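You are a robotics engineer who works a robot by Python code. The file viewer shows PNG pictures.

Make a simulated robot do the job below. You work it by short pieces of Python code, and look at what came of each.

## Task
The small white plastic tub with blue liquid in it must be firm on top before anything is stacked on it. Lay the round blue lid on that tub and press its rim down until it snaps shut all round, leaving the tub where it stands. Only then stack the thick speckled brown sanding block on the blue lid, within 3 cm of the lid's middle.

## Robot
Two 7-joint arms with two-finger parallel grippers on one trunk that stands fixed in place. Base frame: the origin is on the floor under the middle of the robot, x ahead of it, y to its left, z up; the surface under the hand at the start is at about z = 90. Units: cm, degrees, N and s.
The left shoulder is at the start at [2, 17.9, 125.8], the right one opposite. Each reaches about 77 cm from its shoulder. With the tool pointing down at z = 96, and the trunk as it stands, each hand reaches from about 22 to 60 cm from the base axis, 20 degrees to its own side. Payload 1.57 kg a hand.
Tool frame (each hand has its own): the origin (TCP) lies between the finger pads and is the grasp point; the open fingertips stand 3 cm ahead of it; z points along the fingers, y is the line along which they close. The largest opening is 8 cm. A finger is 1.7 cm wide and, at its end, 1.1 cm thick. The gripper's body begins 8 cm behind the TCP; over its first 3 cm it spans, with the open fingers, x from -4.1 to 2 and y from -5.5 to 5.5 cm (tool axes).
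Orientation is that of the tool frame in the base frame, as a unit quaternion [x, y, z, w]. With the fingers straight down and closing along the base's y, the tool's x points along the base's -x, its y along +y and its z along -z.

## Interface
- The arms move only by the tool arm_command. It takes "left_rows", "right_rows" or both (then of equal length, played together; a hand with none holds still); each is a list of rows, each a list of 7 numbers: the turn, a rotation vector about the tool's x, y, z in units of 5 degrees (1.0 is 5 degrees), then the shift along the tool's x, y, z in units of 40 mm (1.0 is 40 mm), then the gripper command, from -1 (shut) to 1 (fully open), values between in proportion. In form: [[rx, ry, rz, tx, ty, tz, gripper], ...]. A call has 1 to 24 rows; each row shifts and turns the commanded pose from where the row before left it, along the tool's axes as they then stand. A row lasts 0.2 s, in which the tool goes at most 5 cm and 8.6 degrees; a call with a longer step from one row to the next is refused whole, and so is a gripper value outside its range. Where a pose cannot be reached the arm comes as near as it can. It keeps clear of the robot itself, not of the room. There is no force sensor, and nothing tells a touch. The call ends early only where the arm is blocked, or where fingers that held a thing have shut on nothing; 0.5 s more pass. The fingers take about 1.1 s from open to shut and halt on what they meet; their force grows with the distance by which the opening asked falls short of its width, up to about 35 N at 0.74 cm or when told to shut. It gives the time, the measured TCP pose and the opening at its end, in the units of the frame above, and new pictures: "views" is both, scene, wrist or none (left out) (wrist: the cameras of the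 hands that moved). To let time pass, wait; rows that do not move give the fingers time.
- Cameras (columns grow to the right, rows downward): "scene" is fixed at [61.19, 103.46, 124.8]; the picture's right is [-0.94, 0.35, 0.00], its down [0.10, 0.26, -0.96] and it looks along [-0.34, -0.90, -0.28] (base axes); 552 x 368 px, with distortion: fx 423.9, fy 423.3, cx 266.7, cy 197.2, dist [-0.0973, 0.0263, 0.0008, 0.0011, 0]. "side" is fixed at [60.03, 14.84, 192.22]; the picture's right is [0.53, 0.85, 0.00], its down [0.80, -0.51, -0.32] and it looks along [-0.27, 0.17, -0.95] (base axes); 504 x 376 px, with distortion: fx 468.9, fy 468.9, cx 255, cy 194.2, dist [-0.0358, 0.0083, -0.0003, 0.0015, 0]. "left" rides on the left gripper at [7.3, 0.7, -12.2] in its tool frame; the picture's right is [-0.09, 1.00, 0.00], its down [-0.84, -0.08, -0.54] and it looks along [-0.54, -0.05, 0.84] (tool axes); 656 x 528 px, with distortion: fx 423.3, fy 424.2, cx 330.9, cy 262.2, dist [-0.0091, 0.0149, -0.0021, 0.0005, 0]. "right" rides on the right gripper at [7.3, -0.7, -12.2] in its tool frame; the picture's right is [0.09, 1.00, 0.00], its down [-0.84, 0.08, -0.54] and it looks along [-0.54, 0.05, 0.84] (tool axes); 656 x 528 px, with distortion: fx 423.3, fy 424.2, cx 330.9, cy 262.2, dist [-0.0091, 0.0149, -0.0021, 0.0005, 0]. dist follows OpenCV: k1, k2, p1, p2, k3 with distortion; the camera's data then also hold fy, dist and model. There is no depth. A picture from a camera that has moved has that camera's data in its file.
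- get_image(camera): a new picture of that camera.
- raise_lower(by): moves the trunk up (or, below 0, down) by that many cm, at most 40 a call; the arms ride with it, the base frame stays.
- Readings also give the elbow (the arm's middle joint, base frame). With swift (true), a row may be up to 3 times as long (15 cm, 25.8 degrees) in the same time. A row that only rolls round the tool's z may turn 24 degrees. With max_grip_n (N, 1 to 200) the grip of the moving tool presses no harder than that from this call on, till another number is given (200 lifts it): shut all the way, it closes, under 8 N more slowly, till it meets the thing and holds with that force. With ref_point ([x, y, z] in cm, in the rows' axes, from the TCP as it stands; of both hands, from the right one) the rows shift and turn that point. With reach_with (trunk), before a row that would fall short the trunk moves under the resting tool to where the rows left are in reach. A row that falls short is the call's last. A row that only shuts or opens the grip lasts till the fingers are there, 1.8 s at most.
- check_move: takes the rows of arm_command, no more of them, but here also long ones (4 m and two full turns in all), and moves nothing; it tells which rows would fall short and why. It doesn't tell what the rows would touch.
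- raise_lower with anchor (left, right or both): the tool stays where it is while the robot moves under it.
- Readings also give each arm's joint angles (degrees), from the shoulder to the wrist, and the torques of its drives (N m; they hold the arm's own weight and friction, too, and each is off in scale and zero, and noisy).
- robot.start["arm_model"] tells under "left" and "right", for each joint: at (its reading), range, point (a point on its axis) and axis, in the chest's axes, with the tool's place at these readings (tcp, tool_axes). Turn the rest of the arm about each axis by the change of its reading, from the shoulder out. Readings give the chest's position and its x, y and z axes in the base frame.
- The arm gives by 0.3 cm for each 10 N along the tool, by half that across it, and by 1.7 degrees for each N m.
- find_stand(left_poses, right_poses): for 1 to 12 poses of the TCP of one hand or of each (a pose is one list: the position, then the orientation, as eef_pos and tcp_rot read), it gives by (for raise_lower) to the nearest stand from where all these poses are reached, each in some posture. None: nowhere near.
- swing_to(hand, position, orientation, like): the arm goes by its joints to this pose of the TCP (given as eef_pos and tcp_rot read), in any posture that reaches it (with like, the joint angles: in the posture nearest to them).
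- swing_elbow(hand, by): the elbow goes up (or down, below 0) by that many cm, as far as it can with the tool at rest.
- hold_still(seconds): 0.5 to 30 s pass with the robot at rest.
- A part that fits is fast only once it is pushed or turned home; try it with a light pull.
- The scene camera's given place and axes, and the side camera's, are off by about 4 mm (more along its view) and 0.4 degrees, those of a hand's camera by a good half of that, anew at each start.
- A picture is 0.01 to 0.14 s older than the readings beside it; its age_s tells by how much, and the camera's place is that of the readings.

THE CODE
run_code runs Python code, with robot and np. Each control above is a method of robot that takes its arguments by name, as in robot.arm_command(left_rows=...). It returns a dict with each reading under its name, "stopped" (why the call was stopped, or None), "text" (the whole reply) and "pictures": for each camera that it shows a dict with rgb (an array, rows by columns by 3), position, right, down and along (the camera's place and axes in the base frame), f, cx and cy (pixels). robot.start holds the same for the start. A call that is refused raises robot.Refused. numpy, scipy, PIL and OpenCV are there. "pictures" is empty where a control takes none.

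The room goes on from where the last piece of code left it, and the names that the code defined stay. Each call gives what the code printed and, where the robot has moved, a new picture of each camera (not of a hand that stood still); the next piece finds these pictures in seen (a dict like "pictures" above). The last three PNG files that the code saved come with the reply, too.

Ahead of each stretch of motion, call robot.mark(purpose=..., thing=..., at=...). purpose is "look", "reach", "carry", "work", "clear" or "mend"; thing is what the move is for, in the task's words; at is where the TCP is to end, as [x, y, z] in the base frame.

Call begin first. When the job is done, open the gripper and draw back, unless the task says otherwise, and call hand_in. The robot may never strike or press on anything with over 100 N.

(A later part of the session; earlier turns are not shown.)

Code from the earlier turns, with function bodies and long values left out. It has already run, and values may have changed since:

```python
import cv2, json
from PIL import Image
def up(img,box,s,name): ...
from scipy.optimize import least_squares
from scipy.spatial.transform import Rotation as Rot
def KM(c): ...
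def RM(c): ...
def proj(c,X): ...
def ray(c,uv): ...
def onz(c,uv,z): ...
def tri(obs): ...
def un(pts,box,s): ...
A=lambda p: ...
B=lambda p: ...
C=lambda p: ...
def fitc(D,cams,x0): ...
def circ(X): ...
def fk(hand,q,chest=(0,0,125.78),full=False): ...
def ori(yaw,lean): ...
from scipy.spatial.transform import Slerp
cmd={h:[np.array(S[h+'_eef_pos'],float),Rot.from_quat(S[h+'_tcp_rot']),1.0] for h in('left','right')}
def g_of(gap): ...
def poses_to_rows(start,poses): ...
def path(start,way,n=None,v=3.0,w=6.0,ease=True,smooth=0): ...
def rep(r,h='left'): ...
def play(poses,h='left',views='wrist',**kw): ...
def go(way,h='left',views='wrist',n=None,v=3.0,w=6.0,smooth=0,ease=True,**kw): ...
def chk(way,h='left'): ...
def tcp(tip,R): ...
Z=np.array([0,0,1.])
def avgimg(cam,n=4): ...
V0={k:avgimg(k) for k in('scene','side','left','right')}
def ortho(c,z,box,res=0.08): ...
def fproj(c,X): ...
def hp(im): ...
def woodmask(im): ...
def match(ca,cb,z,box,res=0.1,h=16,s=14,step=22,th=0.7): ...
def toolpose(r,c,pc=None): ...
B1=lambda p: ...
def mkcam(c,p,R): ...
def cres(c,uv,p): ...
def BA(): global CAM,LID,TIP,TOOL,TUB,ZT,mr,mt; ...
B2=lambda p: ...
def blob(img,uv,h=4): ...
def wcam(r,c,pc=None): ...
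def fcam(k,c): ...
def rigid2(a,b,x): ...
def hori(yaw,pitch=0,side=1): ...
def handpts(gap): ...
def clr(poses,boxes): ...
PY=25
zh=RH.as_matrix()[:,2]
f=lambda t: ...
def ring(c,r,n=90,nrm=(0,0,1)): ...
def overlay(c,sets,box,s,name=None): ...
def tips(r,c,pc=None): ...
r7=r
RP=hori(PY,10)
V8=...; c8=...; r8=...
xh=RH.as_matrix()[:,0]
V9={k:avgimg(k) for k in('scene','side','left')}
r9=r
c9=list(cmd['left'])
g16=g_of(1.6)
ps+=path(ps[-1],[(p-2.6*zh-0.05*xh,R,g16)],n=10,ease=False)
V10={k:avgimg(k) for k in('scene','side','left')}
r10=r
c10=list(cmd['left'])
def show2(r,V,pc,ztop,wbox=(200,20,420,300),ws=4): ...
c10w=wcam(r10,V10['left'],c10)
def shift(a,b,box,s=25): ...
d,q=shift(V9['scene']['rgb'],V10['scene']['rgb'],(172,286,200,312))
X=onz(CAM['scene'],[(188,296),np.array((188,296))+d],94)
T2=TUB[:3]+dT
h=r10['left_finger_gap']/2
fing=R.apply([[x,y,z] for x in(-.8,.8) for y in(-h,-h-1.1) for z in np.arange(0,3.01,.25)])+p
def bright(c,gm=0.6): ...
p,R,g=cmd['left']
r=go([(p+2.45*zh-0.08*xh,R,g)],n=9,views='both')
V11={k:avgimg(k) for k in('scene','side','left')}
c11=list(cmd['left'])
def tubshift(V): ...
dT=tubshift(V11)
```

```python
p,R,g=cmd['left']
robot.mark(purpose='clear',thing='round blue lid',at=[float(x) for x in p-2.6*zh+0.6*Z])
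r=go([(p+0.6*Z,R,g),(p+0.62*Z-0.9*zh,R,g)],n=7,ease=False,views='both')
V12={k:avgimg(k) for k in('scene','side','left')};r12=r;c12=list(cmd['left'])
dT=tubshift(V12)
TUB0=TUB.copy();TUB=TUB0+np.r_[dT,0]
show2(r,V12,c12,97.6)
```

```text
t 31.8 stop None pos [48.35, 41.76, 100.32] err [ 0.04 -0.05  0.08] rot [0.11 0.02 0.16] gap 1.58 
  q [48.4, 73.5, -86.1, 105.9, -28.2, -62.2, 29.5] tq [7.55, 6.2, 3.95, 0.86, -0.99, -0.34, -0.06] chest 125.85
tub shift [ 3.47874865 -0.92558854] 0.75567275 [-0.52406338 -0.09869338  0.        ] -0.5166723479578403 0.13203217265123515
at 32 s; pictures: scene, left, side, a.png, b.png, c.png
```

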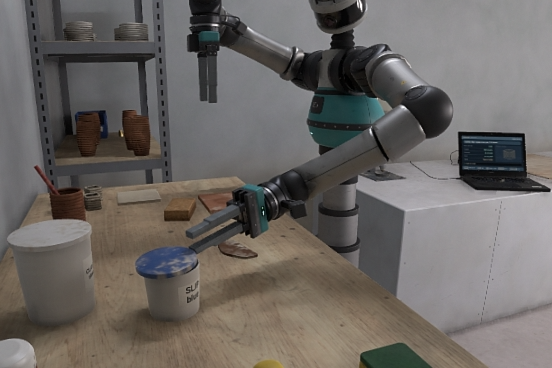

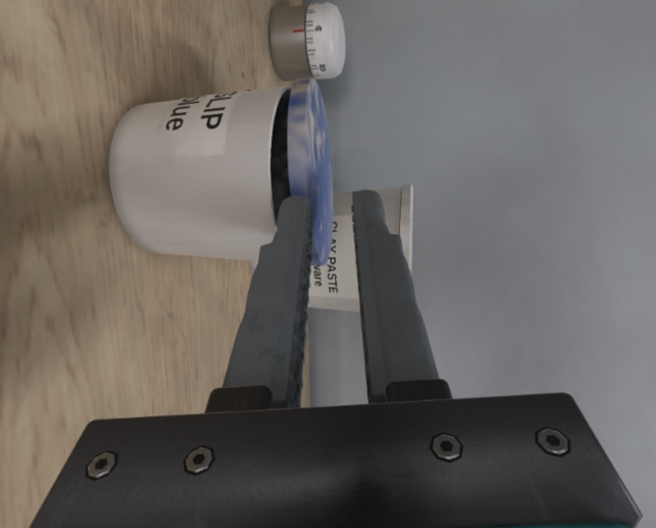

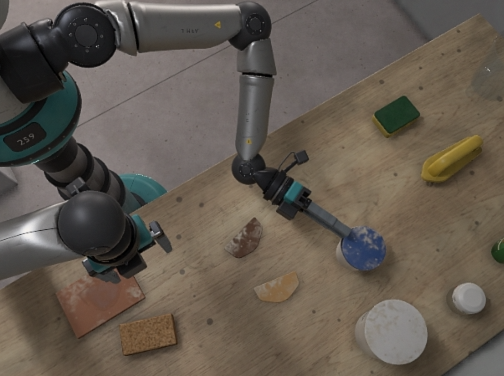

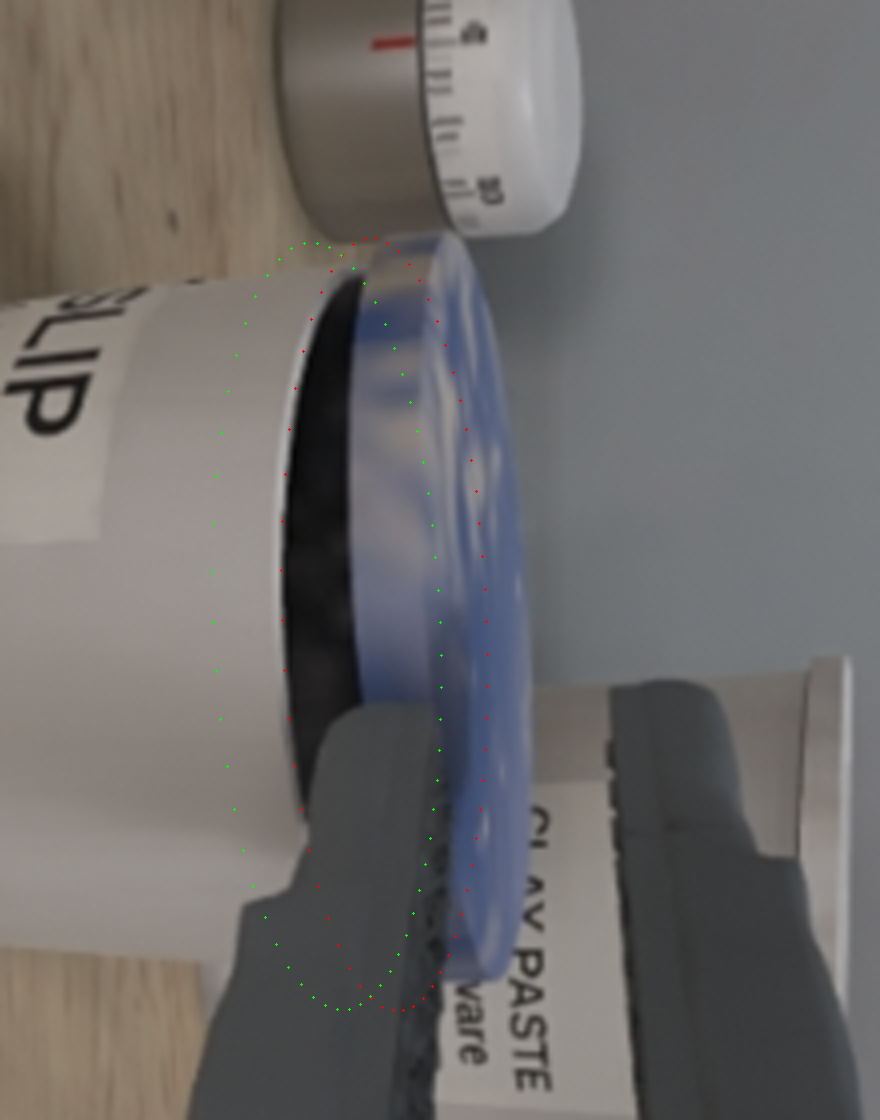

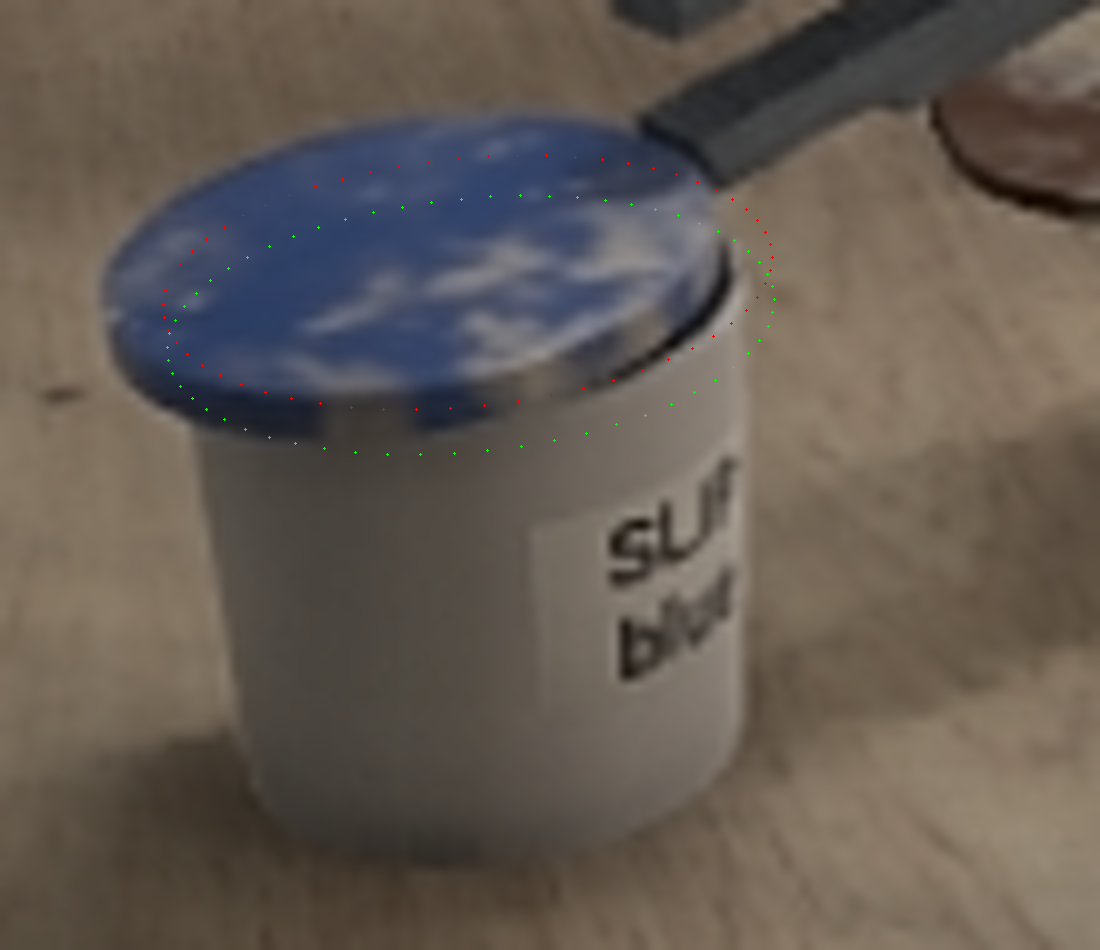

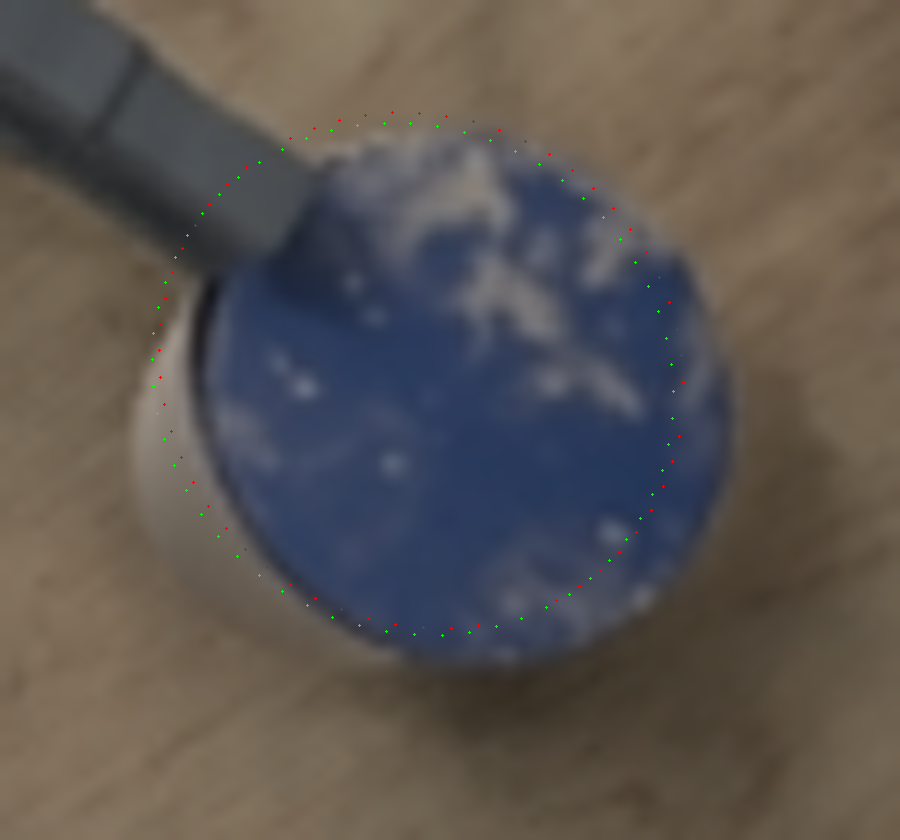

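```python
big={'scene':np.array([(7,238),(20,227),(50,220),(80,221),(92,228),(75,240),(45,246),(20,246)],float),'side':np.array([(364,330),(374,308),(396,299),(418,309),(427,332),(418,355),(396,364),(373,353)],float)}
BIG,e=fitc(big,CAM,[70,43,103,6.5]);print(BIG,e)
TUB=TUB0+np.r_[-0.4*zh+0.07*xh,0]
for lean in (26,28,30,32):
    RN=ori(PY,lean);gN=g_of(3.6)
    T=np.array([TUB[0],TUB[1],0])
    sl=Slerp([0,1],Rot.concatenate([RP,RN]));f=lambda t:sl([t])[0]
    p,R,g=cmd['left']
    way=[(p-0.9*zh+0.5*Z,R,g),(tcp(T-4.6*zh+102.6*Z,f(.15)),f(.15),g),(tcp(T+0*zh+103*Z,f(.7)),f(.7),gN),(tcp(T+6.0*zh+101*Z,RN),RN,gN),(tcp(T+6.7*zh+99.6*Z,RN),RN,gN)]
    ps=path(cmd['left'],way,n=22,smooth=0.6,v=2.5)
    rows=np.array(poses_to_rows(cmd['left'],ps+[[tcp(T+6.7*zh+97.2*Z,RN),RN,gN]]));print(lean,np.linalg.norm(rows[:,:3],axis=1).max()*5,np.linalg.norm(rows[:,3:6],axis=1).max()*4)
    print(robot.check_move(left_rows=rows.tolist())['text'])
    X=RN.apply(handpts(3.6))+tcp(T+6.7*zh+97.2*Z,RN);print('big tub clearance',(np.linalg.norm(X[:,:2]-BIG[:2],axis=1)-BIG[3]).min(),'wrist dist',np.linalg.norm(T+6.7*zh+97.2*Z-24*RN.as_matrix()[:,2]-[2,17.9,125.8]))
```

```text
[ 71.09644362  39.01149915 102.57919388   5.81170683] 0.7324670987136819
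26 6.498685305831696 2.399999999999992
every row is in reach
big tub clearance 3.8899912823579728 wrist dist 55.394121878661274
28 6.449704129025912 2.399999999999992
every row is in reach
big tub clearance 4.197856756971851 wrist dist 54.704525449446805
30 6.4021716347287425 2.3999999999999915
every row is in reach
big tub clearance 4.511125239028341 wrist dist 54.03641979899555
32 6.356125214131144 2.399999999999992
every row is in reach
big tub clearance 4.80603763536475 wrist dist 53.39144062684991
at 32 s; pictures: scene, side
```

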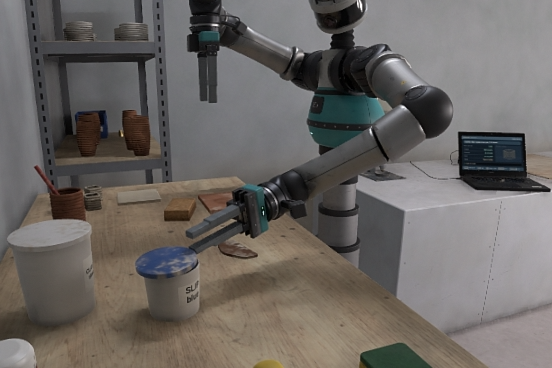

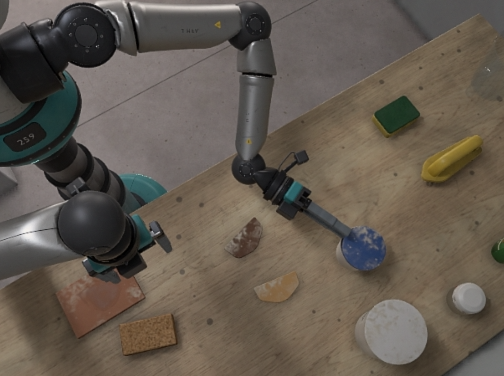

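```python
RN=ori(PY,28);sl=Slerp([0,1],Rot.concatenate([RP,RN]));f=lambda t:sl([t])[0]
p,R,g=cmd['left']
way=[(p-0.9*zh+0.5*Z,R,g),(tcp(T-4.6*zh+102.6*Z,f(.15)),f(.15),g),(tcp(T+0*zh+103*Z,f(.7)),f(.7),gN),(tcp(T+6.0*zh+101*Z,RN),RN,gN),(tcp(T+6.6*zh+99.2*Z,RN),RN,gN)]
ps=path(cmd['left'],way,n=22,smooth=0.5,v=2.5)
print(clr(ps,{'lid':((51,40.5,90),(59.7,49.5,98.7))}))
robot.mark(purpose='mend',thing='round blue lid',at=[float(x) for x in tcp(T+5.2*zh+97.4*Z,RN)])
r=play(ps,views='both',max_grip_n=200)
V13={k:avgimg(k) for k in('scene','side','left')};r13=r;c13=list(cmd['left'])
tubshift(V13);show2(r,V13,c13,97.6,(160,0,500,280),3)
```

```text
{'lid': [0.5, 0.7, 1.0, 1.6, 2.3, 2.2, 2.0, 1.9, 1.9, 2.0, 2.1, 2.2, 2.4, 2.6, 2.5, 2.3, 2.2, 2.1, 2.0, 1.8, 0.9, 0.1]}
t 36.6 stop None pos [59.09, 46.7, 101.78] err [-0.01 -0.01 -0.07] rot [0.07 0.14 0.38] gap 3.65 
  q [72.0, 44.8, -58.7, 42.3, 58.4, -66.2, 20.5] tq [13.39, 3.11, 2.46, 1.91, -0.36, 0.45, -0.03] chest 125.82
tub shift [ 3.63365704 -1.06782614] 0.7373966 [-0.55321031 -0.13232778  0.        ] -0.5573029468526614 0.11386708347437394
at 37 s; pictures: scene, left, side, a.png, b.png, c.png
```

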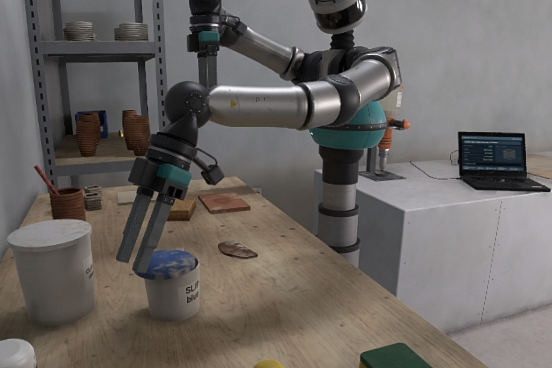

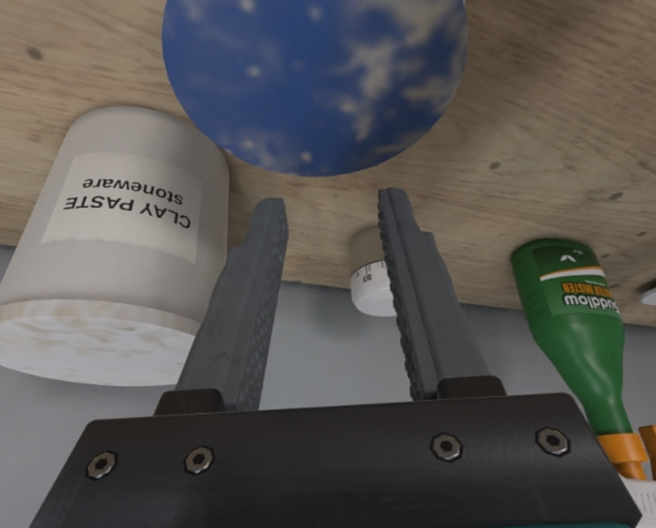

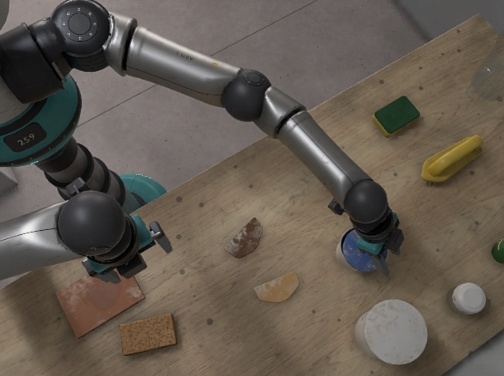

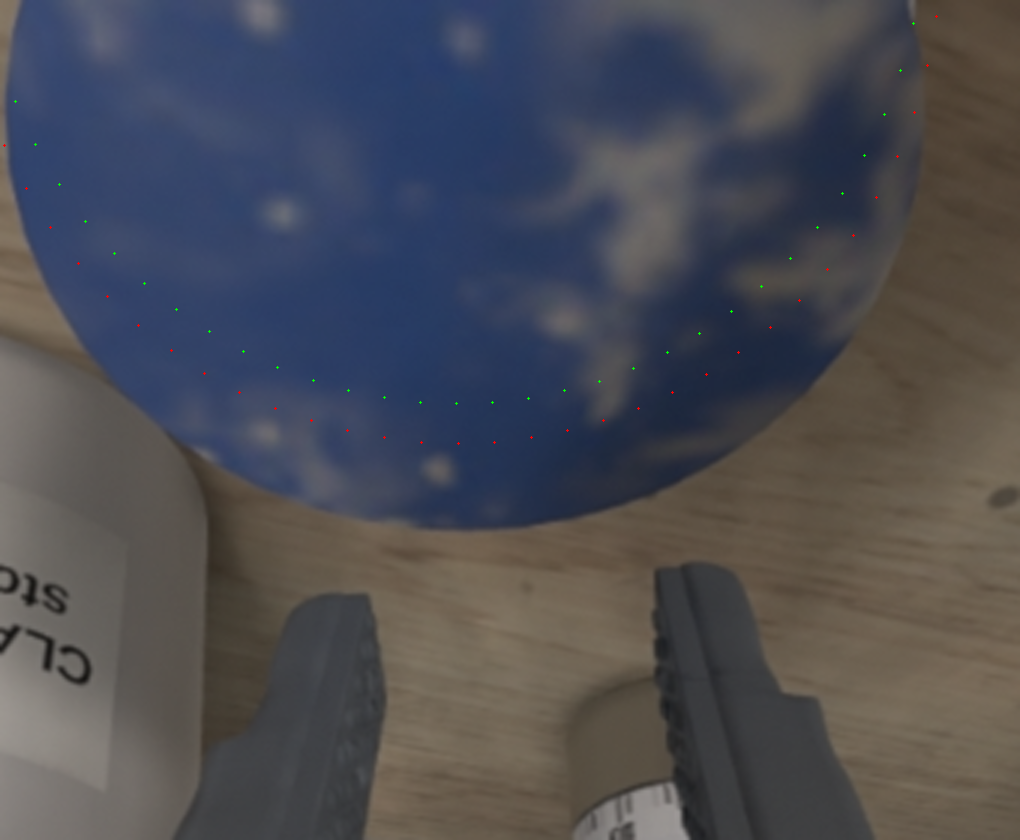

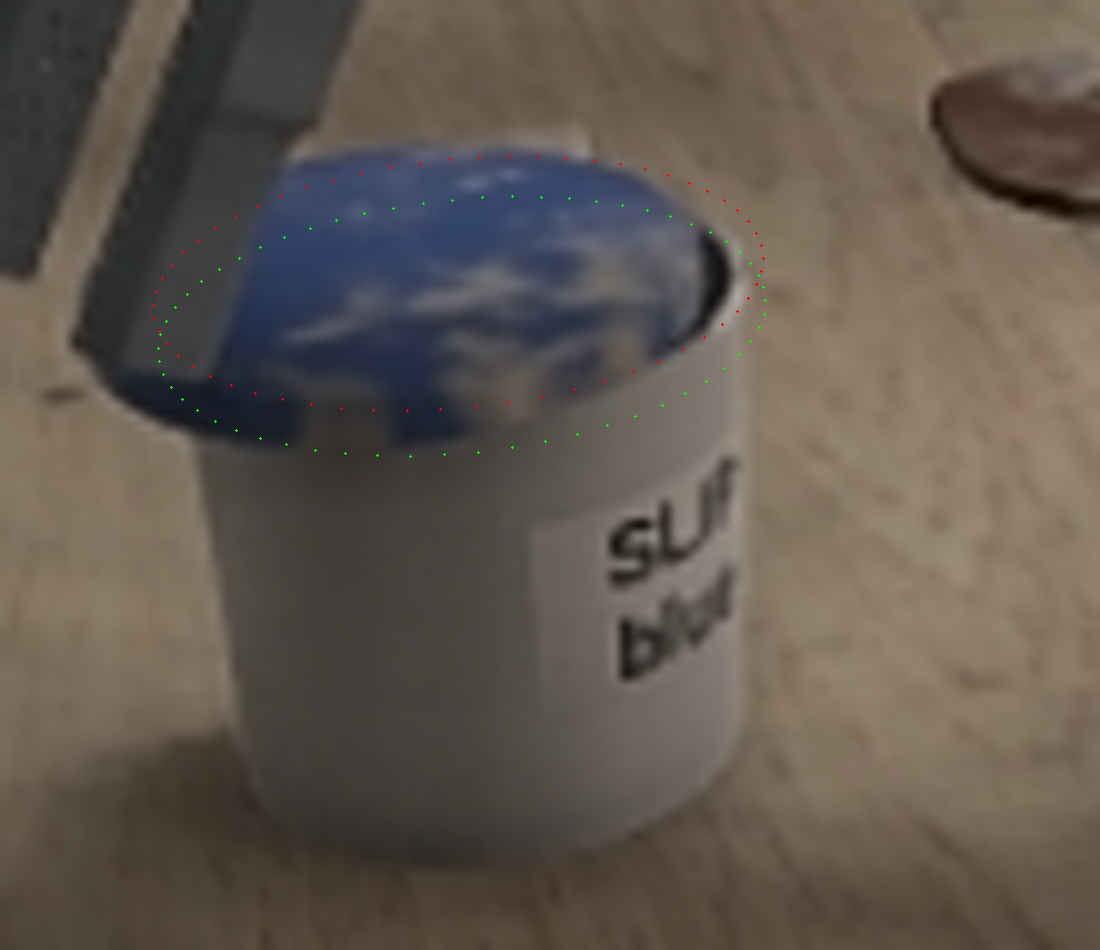

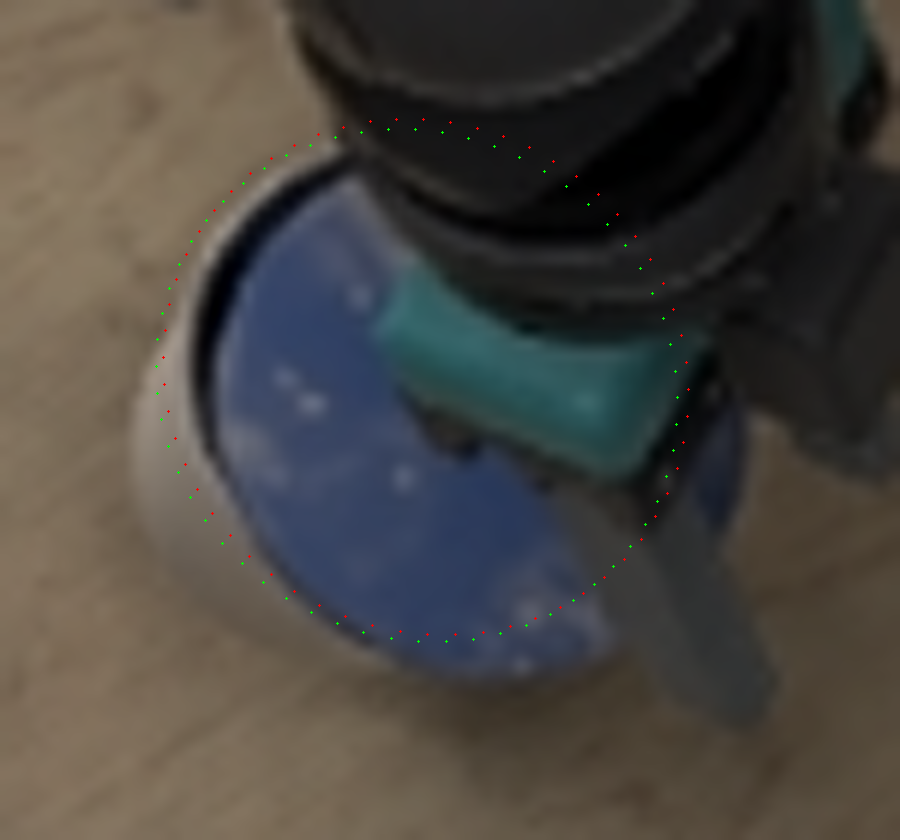

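```python
c13w=wcam(r13,V13['left'],c13)
Wq=lambda p:un(p,(160,0),3);Sq=lambda p:un(p,(125,235),10);Dq=lambda p:un(p,(325,215),12)
def ringres(c,uv,cen,r,n):
    Y=fproj(c,ring(cen,r,720,n));out=[]
    for q in uv:
        i=np.argmin(((Y-q)**2).sum(1));t=Y[(i+1)%720]-Y[i-1];t/=np.linalg.norm(t);e=q-Y[i];out.append(e[0]*t[1]-e[1]*t[0])
    return np.array(out)
def fitlid(top,bot,x0,r=4.48):
    def res(x):
        n=Z+x[3]*zh+x[4]*xh;n/=np.linalg.norm(n)
        return np.concatenate([ringres(c,uv,x[:3],r,n)*w for c,uv,w in top]+[ringres(c,uv,x[:3]-.7*n,r,n)*w for c,uv,w in bot])
    s=least_squares(res,x0,diff_step=None,x_scale=[1,1,1,.2,.2]);x=s.x
    print('top centre',x[:3].round(2),'along %.2f lat %.2f'%((x[:3]-TUB[:3])@zh,(x[:3]-TUB[:3])@xh),'tilt',np.degrees(x[3:]).round(1),'rms',np.sqrt(np.mean(s.fun**2)).round(2));return x
x=fitlid([(c13w,Wq([(12,20),(8,130),(40,270),(110,383),(230,473),(350,518),(470,530),(620,506),(750,440),(860,320),(918,190),(922,90)]),.3),
 (CAM['scene'],Sq([(300,162),(400,146),(500,145),(590,160),(655,192),(697,250),(350,401),(250,398)]),1),
 (CAM['side'],Dq([(350,177),(285,222),(235,295),(215,380),(480,682),(560,672),(745,440),(733,510)]),1)],
 [(CAM['scene'],Sq([(130,405),(200,434),(280,447),(400,444),(460,436)]),1)],[55.4,45,97.9,0.05,0])
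s=least_squares(lambda q:np.r_[ringres(CAM['side'],Dq([(325,155),(270,186),(215,245),(186,320),(184,400)]),[q[0],q[1],TUB[2]],4.2,Z),ringres(CAM['scene'],Sq([(722,228),(745,275),(725,322),(680,358)]),[q[0],q[1],TUB[2]],4.2,Z)],TUB[:2]);print(s.x,TUB,s.fun.round(2))
def pair(a,b,box,s): return np.hstack([overlay(bright(a),[],box,s),overlay(bright(b),[],box,s)])
Image.fromarray(pair(V0['scene'],V13['scene'],(130,240,210,330),9)).save('a.png')
Image.fromarray(pair(V0['side'],V13['side'],(330,220,390,280),12)).save('b.png')
```

```text
top centre [55.42 44.94 98.1 ] along 1.11 lat -0.05 tilt [ 0.1 -0.2] rms 0.4
[54.40628706 44.61832413] [54.39271155 44.51434584 97.37694352  4.22175094] [ 0.27  0.26  0.08 -0.03 -0.2  -0.22 -0.02 -0.14 -0.24]
at 37 s; pictures: a.png, b.png
```

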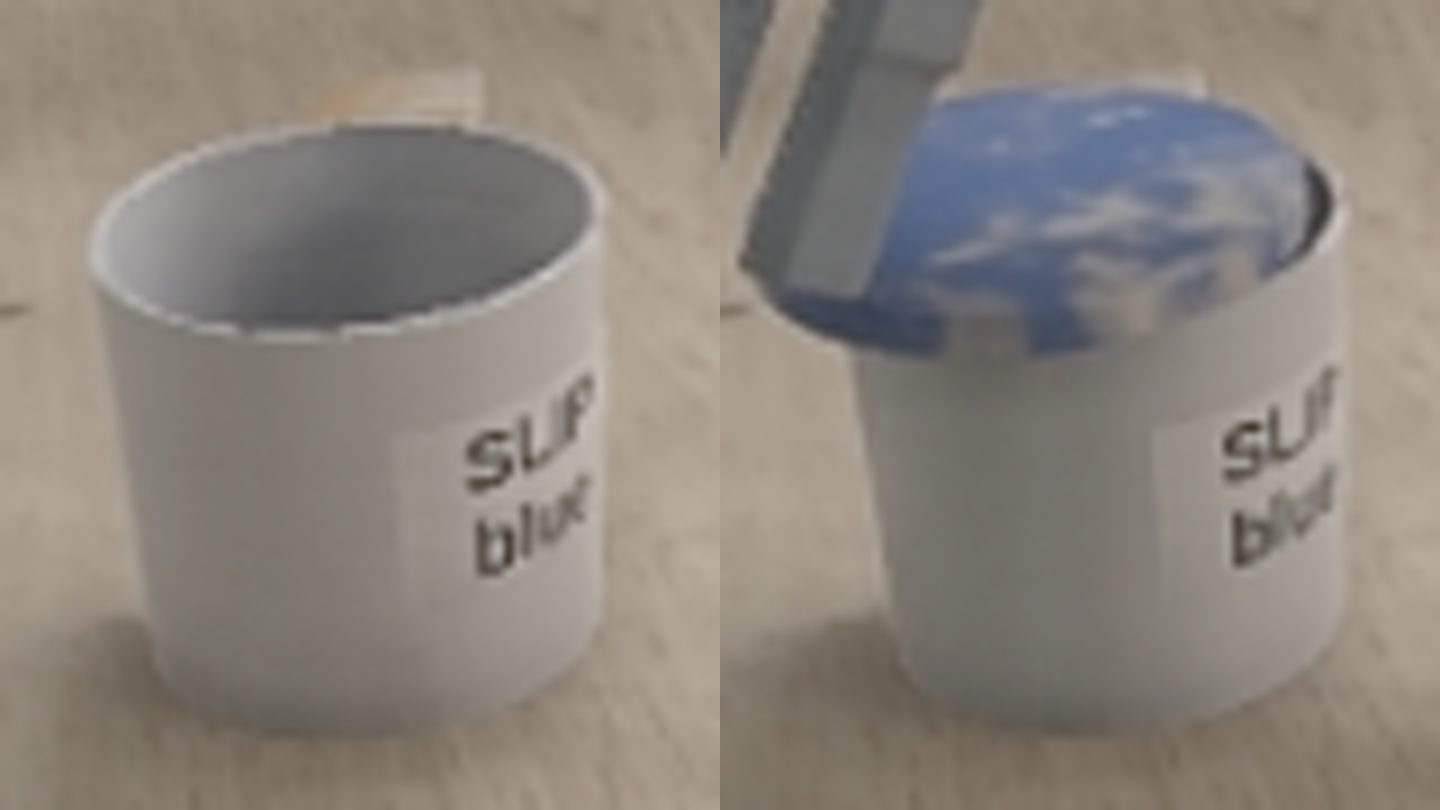

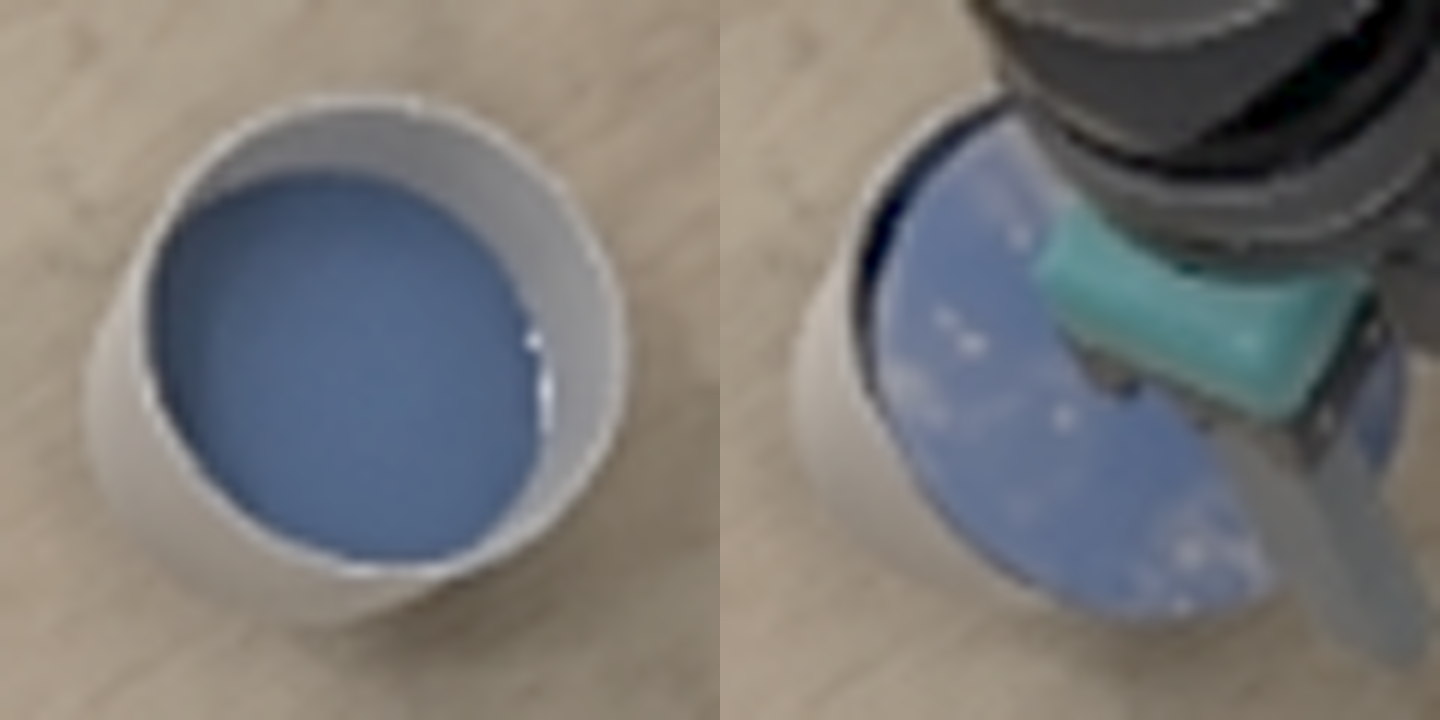

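```python
TUB=np.array([54.41,44.59,TUB0[2],TUB0[3]]);T=np.array([TUB[0],TUB[1],0])
ps=path(cmd['left'],[(tcp(T+6.7*zh+97.9*Z,RN),RN,gN)],n=3)
ps+=path(ps[-1],[(tcp(T+5.22*zh+97.9*Z,RN),RN,gN)],n=7)
r=play(ps,views='both')
V14={k:avgimg(k) for k in('scene','side','left')};r14=r;c14=list(cmd['left'])
tubshift(V14);show2(r,{k:bright(c,.75) for k,c in V14.items()},c14,98.1,(130,0,500,280),3)
```

```text
t 38.9 stop None pos [57.89, 46.05, 100.72] err [ 0.03 -0.15  0.17] rot [0.18 0.28 0.31] gap 3.65 
  q [68.3, 48.2, -58.4, 50.1, 57.9, -66.4, 25.0] tq [12.96, 3.66, 3.07, 1.25, -0.31, 0.32, -0.07] chest 125.82
tub shift [ 3.6706886  -1.07365224] 0.7458578 [-0.55858698 -0.13221722  0.        ] -0.562129143027792 0.11623956561713257
at 39 s; pictures: scene, left, side, a.png, b.png, c.png
```

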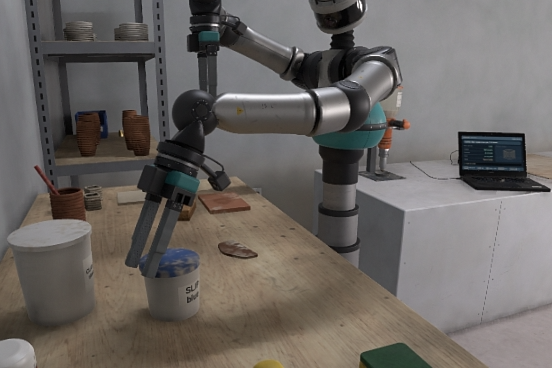

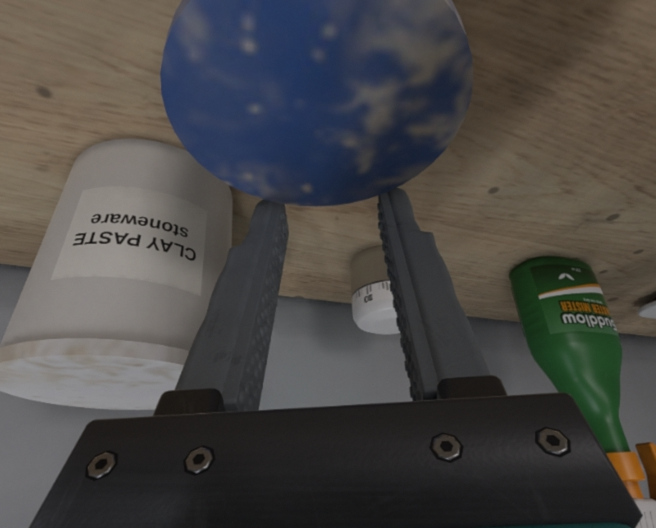

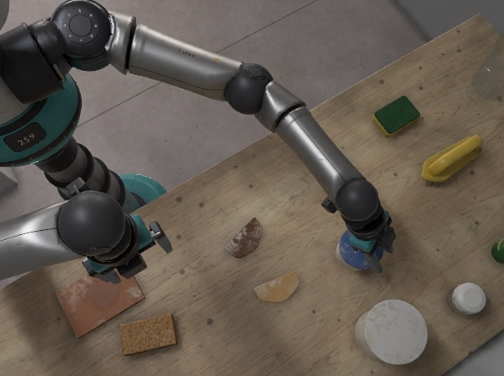

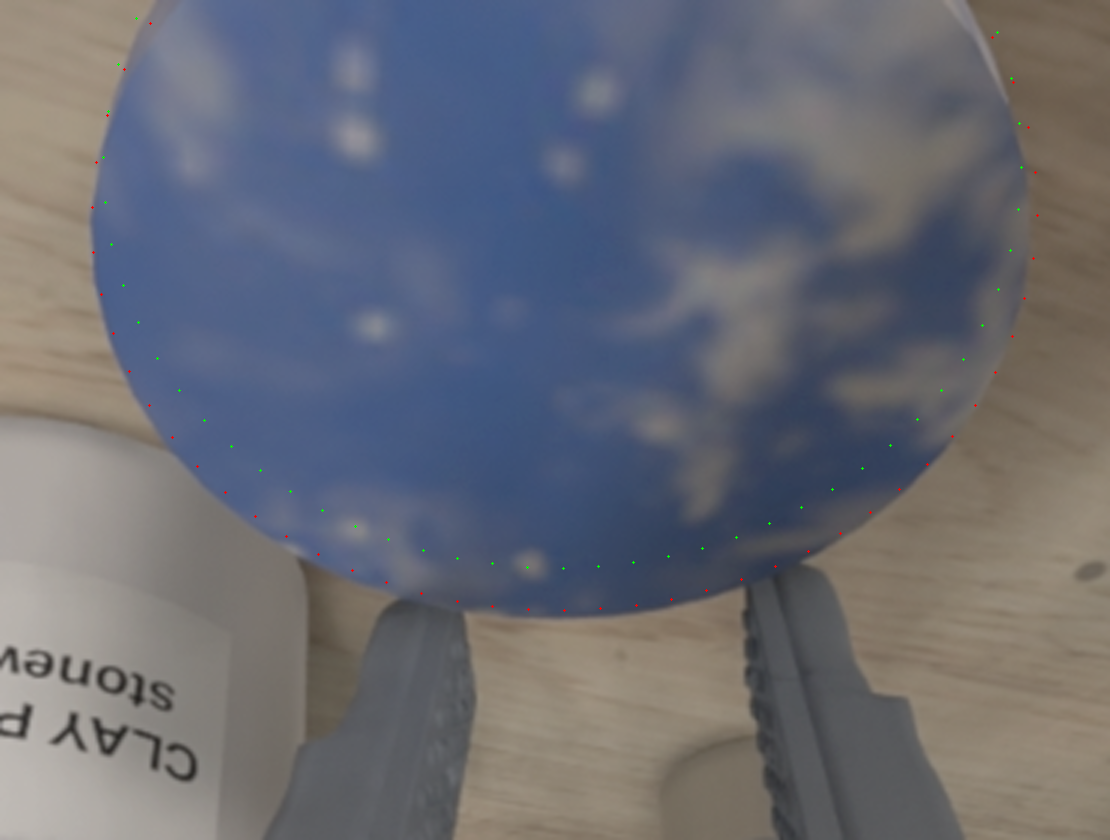

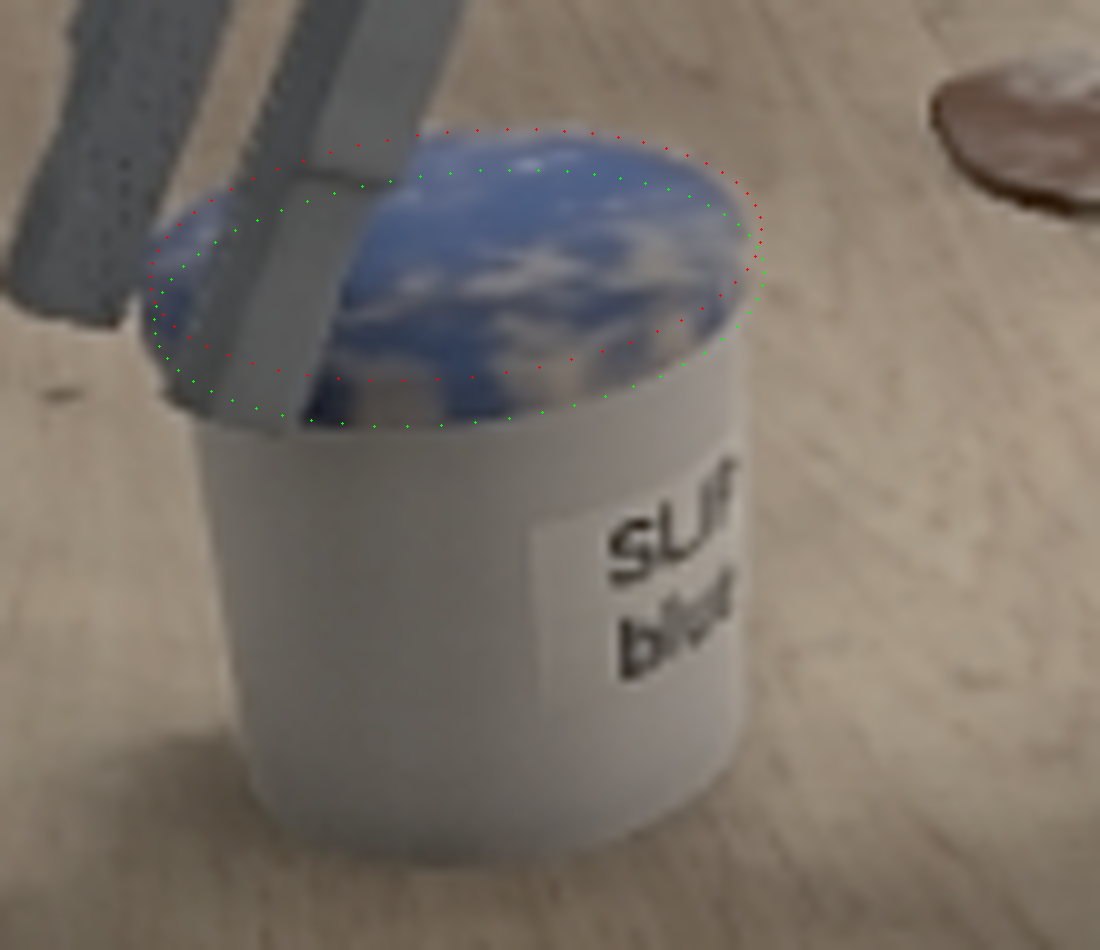

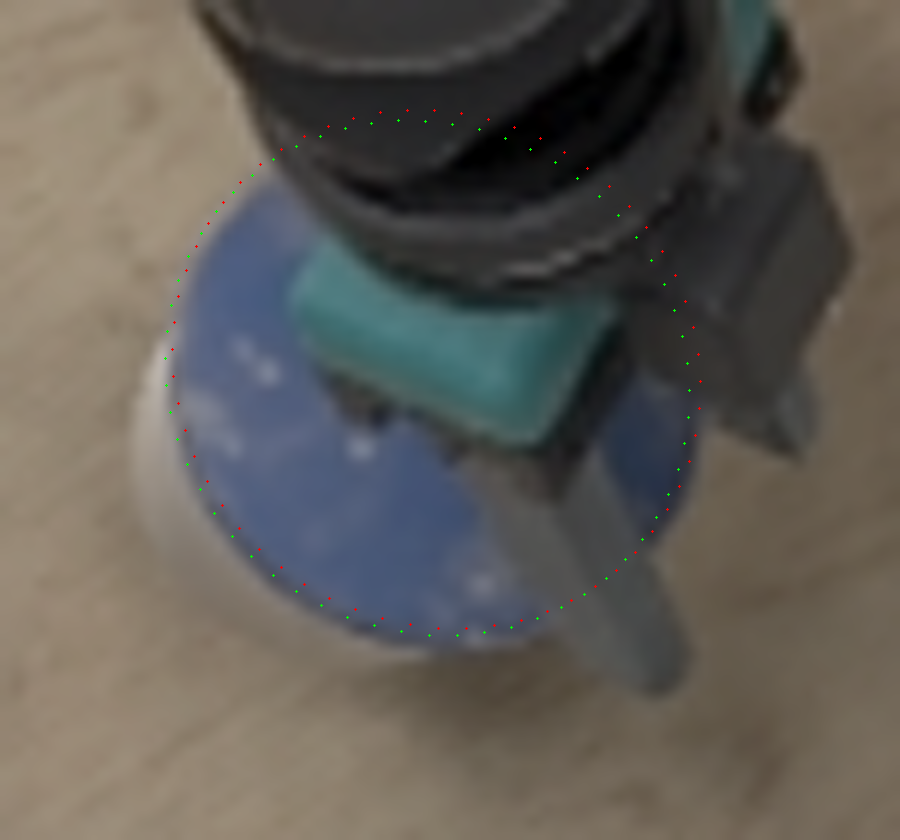

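```python
p,R,g=cmd['left']
p1=p-0.2*zh+0.12*xh
r=play([[(p+p1)/2,R,g],[p1,R,g]],views=None)
V15={k:avgimg(k) for k in('scene','side','left')};r15=r;c15=list(cmd['left'])
tubshift(V15);show2(r,{k:bright(c,.75) for k,c in V15.items()},c15,98.1,(130,0,500,280),3)
```

```text
t 39.6 stop None pos [57.68, 46.11, 100.66] err [ 0.05 -0.12  0.11] rot [0.15 0.28 0.42] gap 3.65 
  q [67.9, 48.7, -58.3, 50.7, 58.0, -66.4, 25.2] tq [12.89, 3.62, 3.02, 1.51, -0.31, 0.38, -0.07] chest 125.82
tub shift [ 3.67206225 -1.07105753] 0.74568003 [-0.55862719 -0.13139948  0.        ] -0.5618199985748636 0.11699767761823421
at 40 s; pictures: scene, side, a.png, b.png, c.png
```

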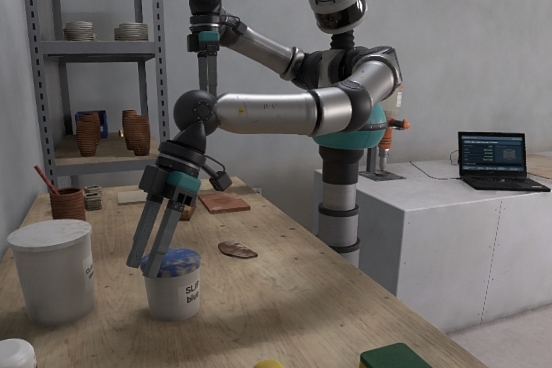

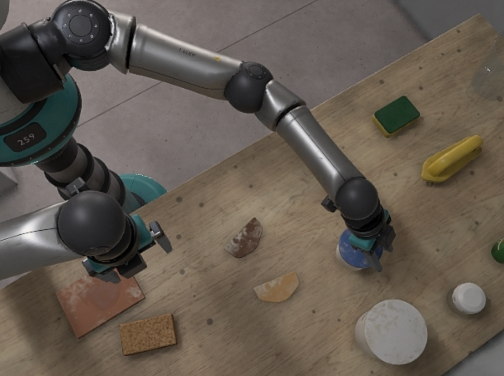

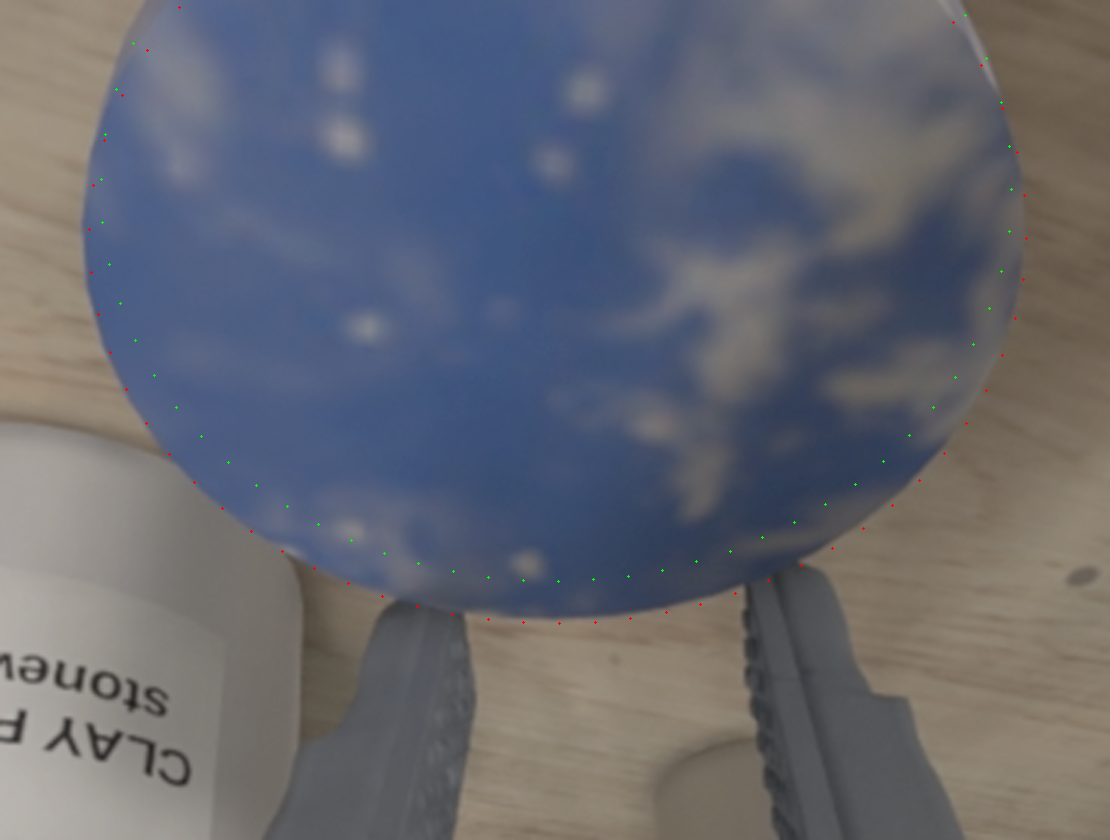

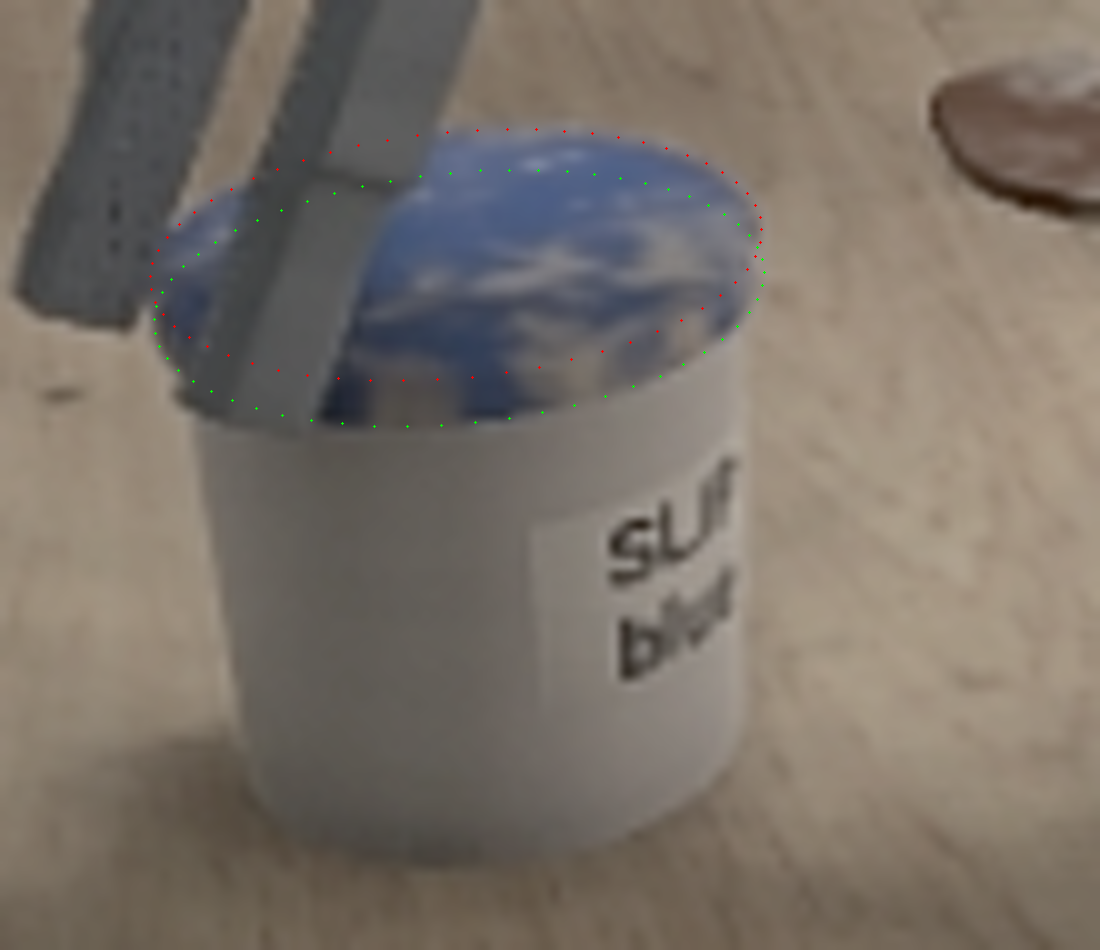

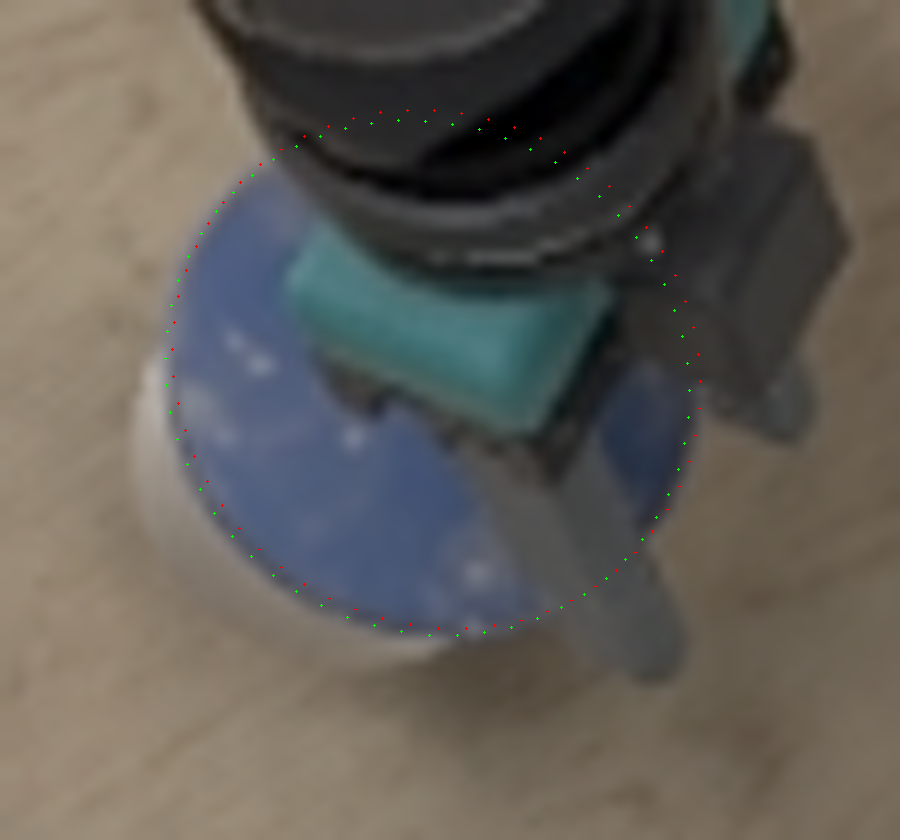

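```python
def corner(pt,R): return np.array(pt,float)-R.apply([0.8,0,3])   # TCP for the fingers' lowest edge at pt
RQ=ori(PY,12);gQ=g_of(6.6);p,R,g=cmd['left']
robot.mark(purpose='reach',thing='round blue lid',at=[float(x) for x in corner(T+98.1*Z,RQ)])
ps=path(cmd['left'],[(p+0.35*zh+0.9*Z,R,g),(corner(T+4.2*zh+99.9*Z,ori(PY,26.5)),ori(PY,26.5),g_of(4.2)),(corner(T+0.2*zh+100*Z,ori(PY,13)),ori(PY,13),gQ),(corner(T+98.7*Z,RQ),RQ,gQ)],n=10,smooth=0.4,v=1.5)
t=robot.check_move(left_rows=poses_to_rows(cmd['left'],ps+[[corner(T+96*Z,RQ),RQ,gQ]]))['text'];print(t)
if 'every row' in t:
    r=play(ps,views='both')
    V16={k:avgimg(k) for k in('scene','side','left')};r16=r;c16=list(cmd['left'])
    tubshift(V16);show2(r,{k:bright(c,.75) for k,c in V16.items()},c16,98.1,(150,0,500,320),3)
```

```text
every row is in reach
t 41.9 stop None pos [54.47, 44.62, 101.91] err [-0.08 -0.04  0.11] rot [ 0.2  -0.18 -0.02] gap 6.62 
  q [74.5, 44.1, -57.7, 40.5, 62.8, -83.4, 17.3] tq [13.54, 2.35, 2.38, 1.72, -0.2, 0.26, -0.04] chest 125.81
tub shift [ 3.66566119 -1.07316021] 0.74973017 [-0.55787396 -0.13231876  0.        ] -0.5615258406925663 0.11584620389069646
at 42 s; pictures: scene, left, side, a.png, b.png, c.png
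```

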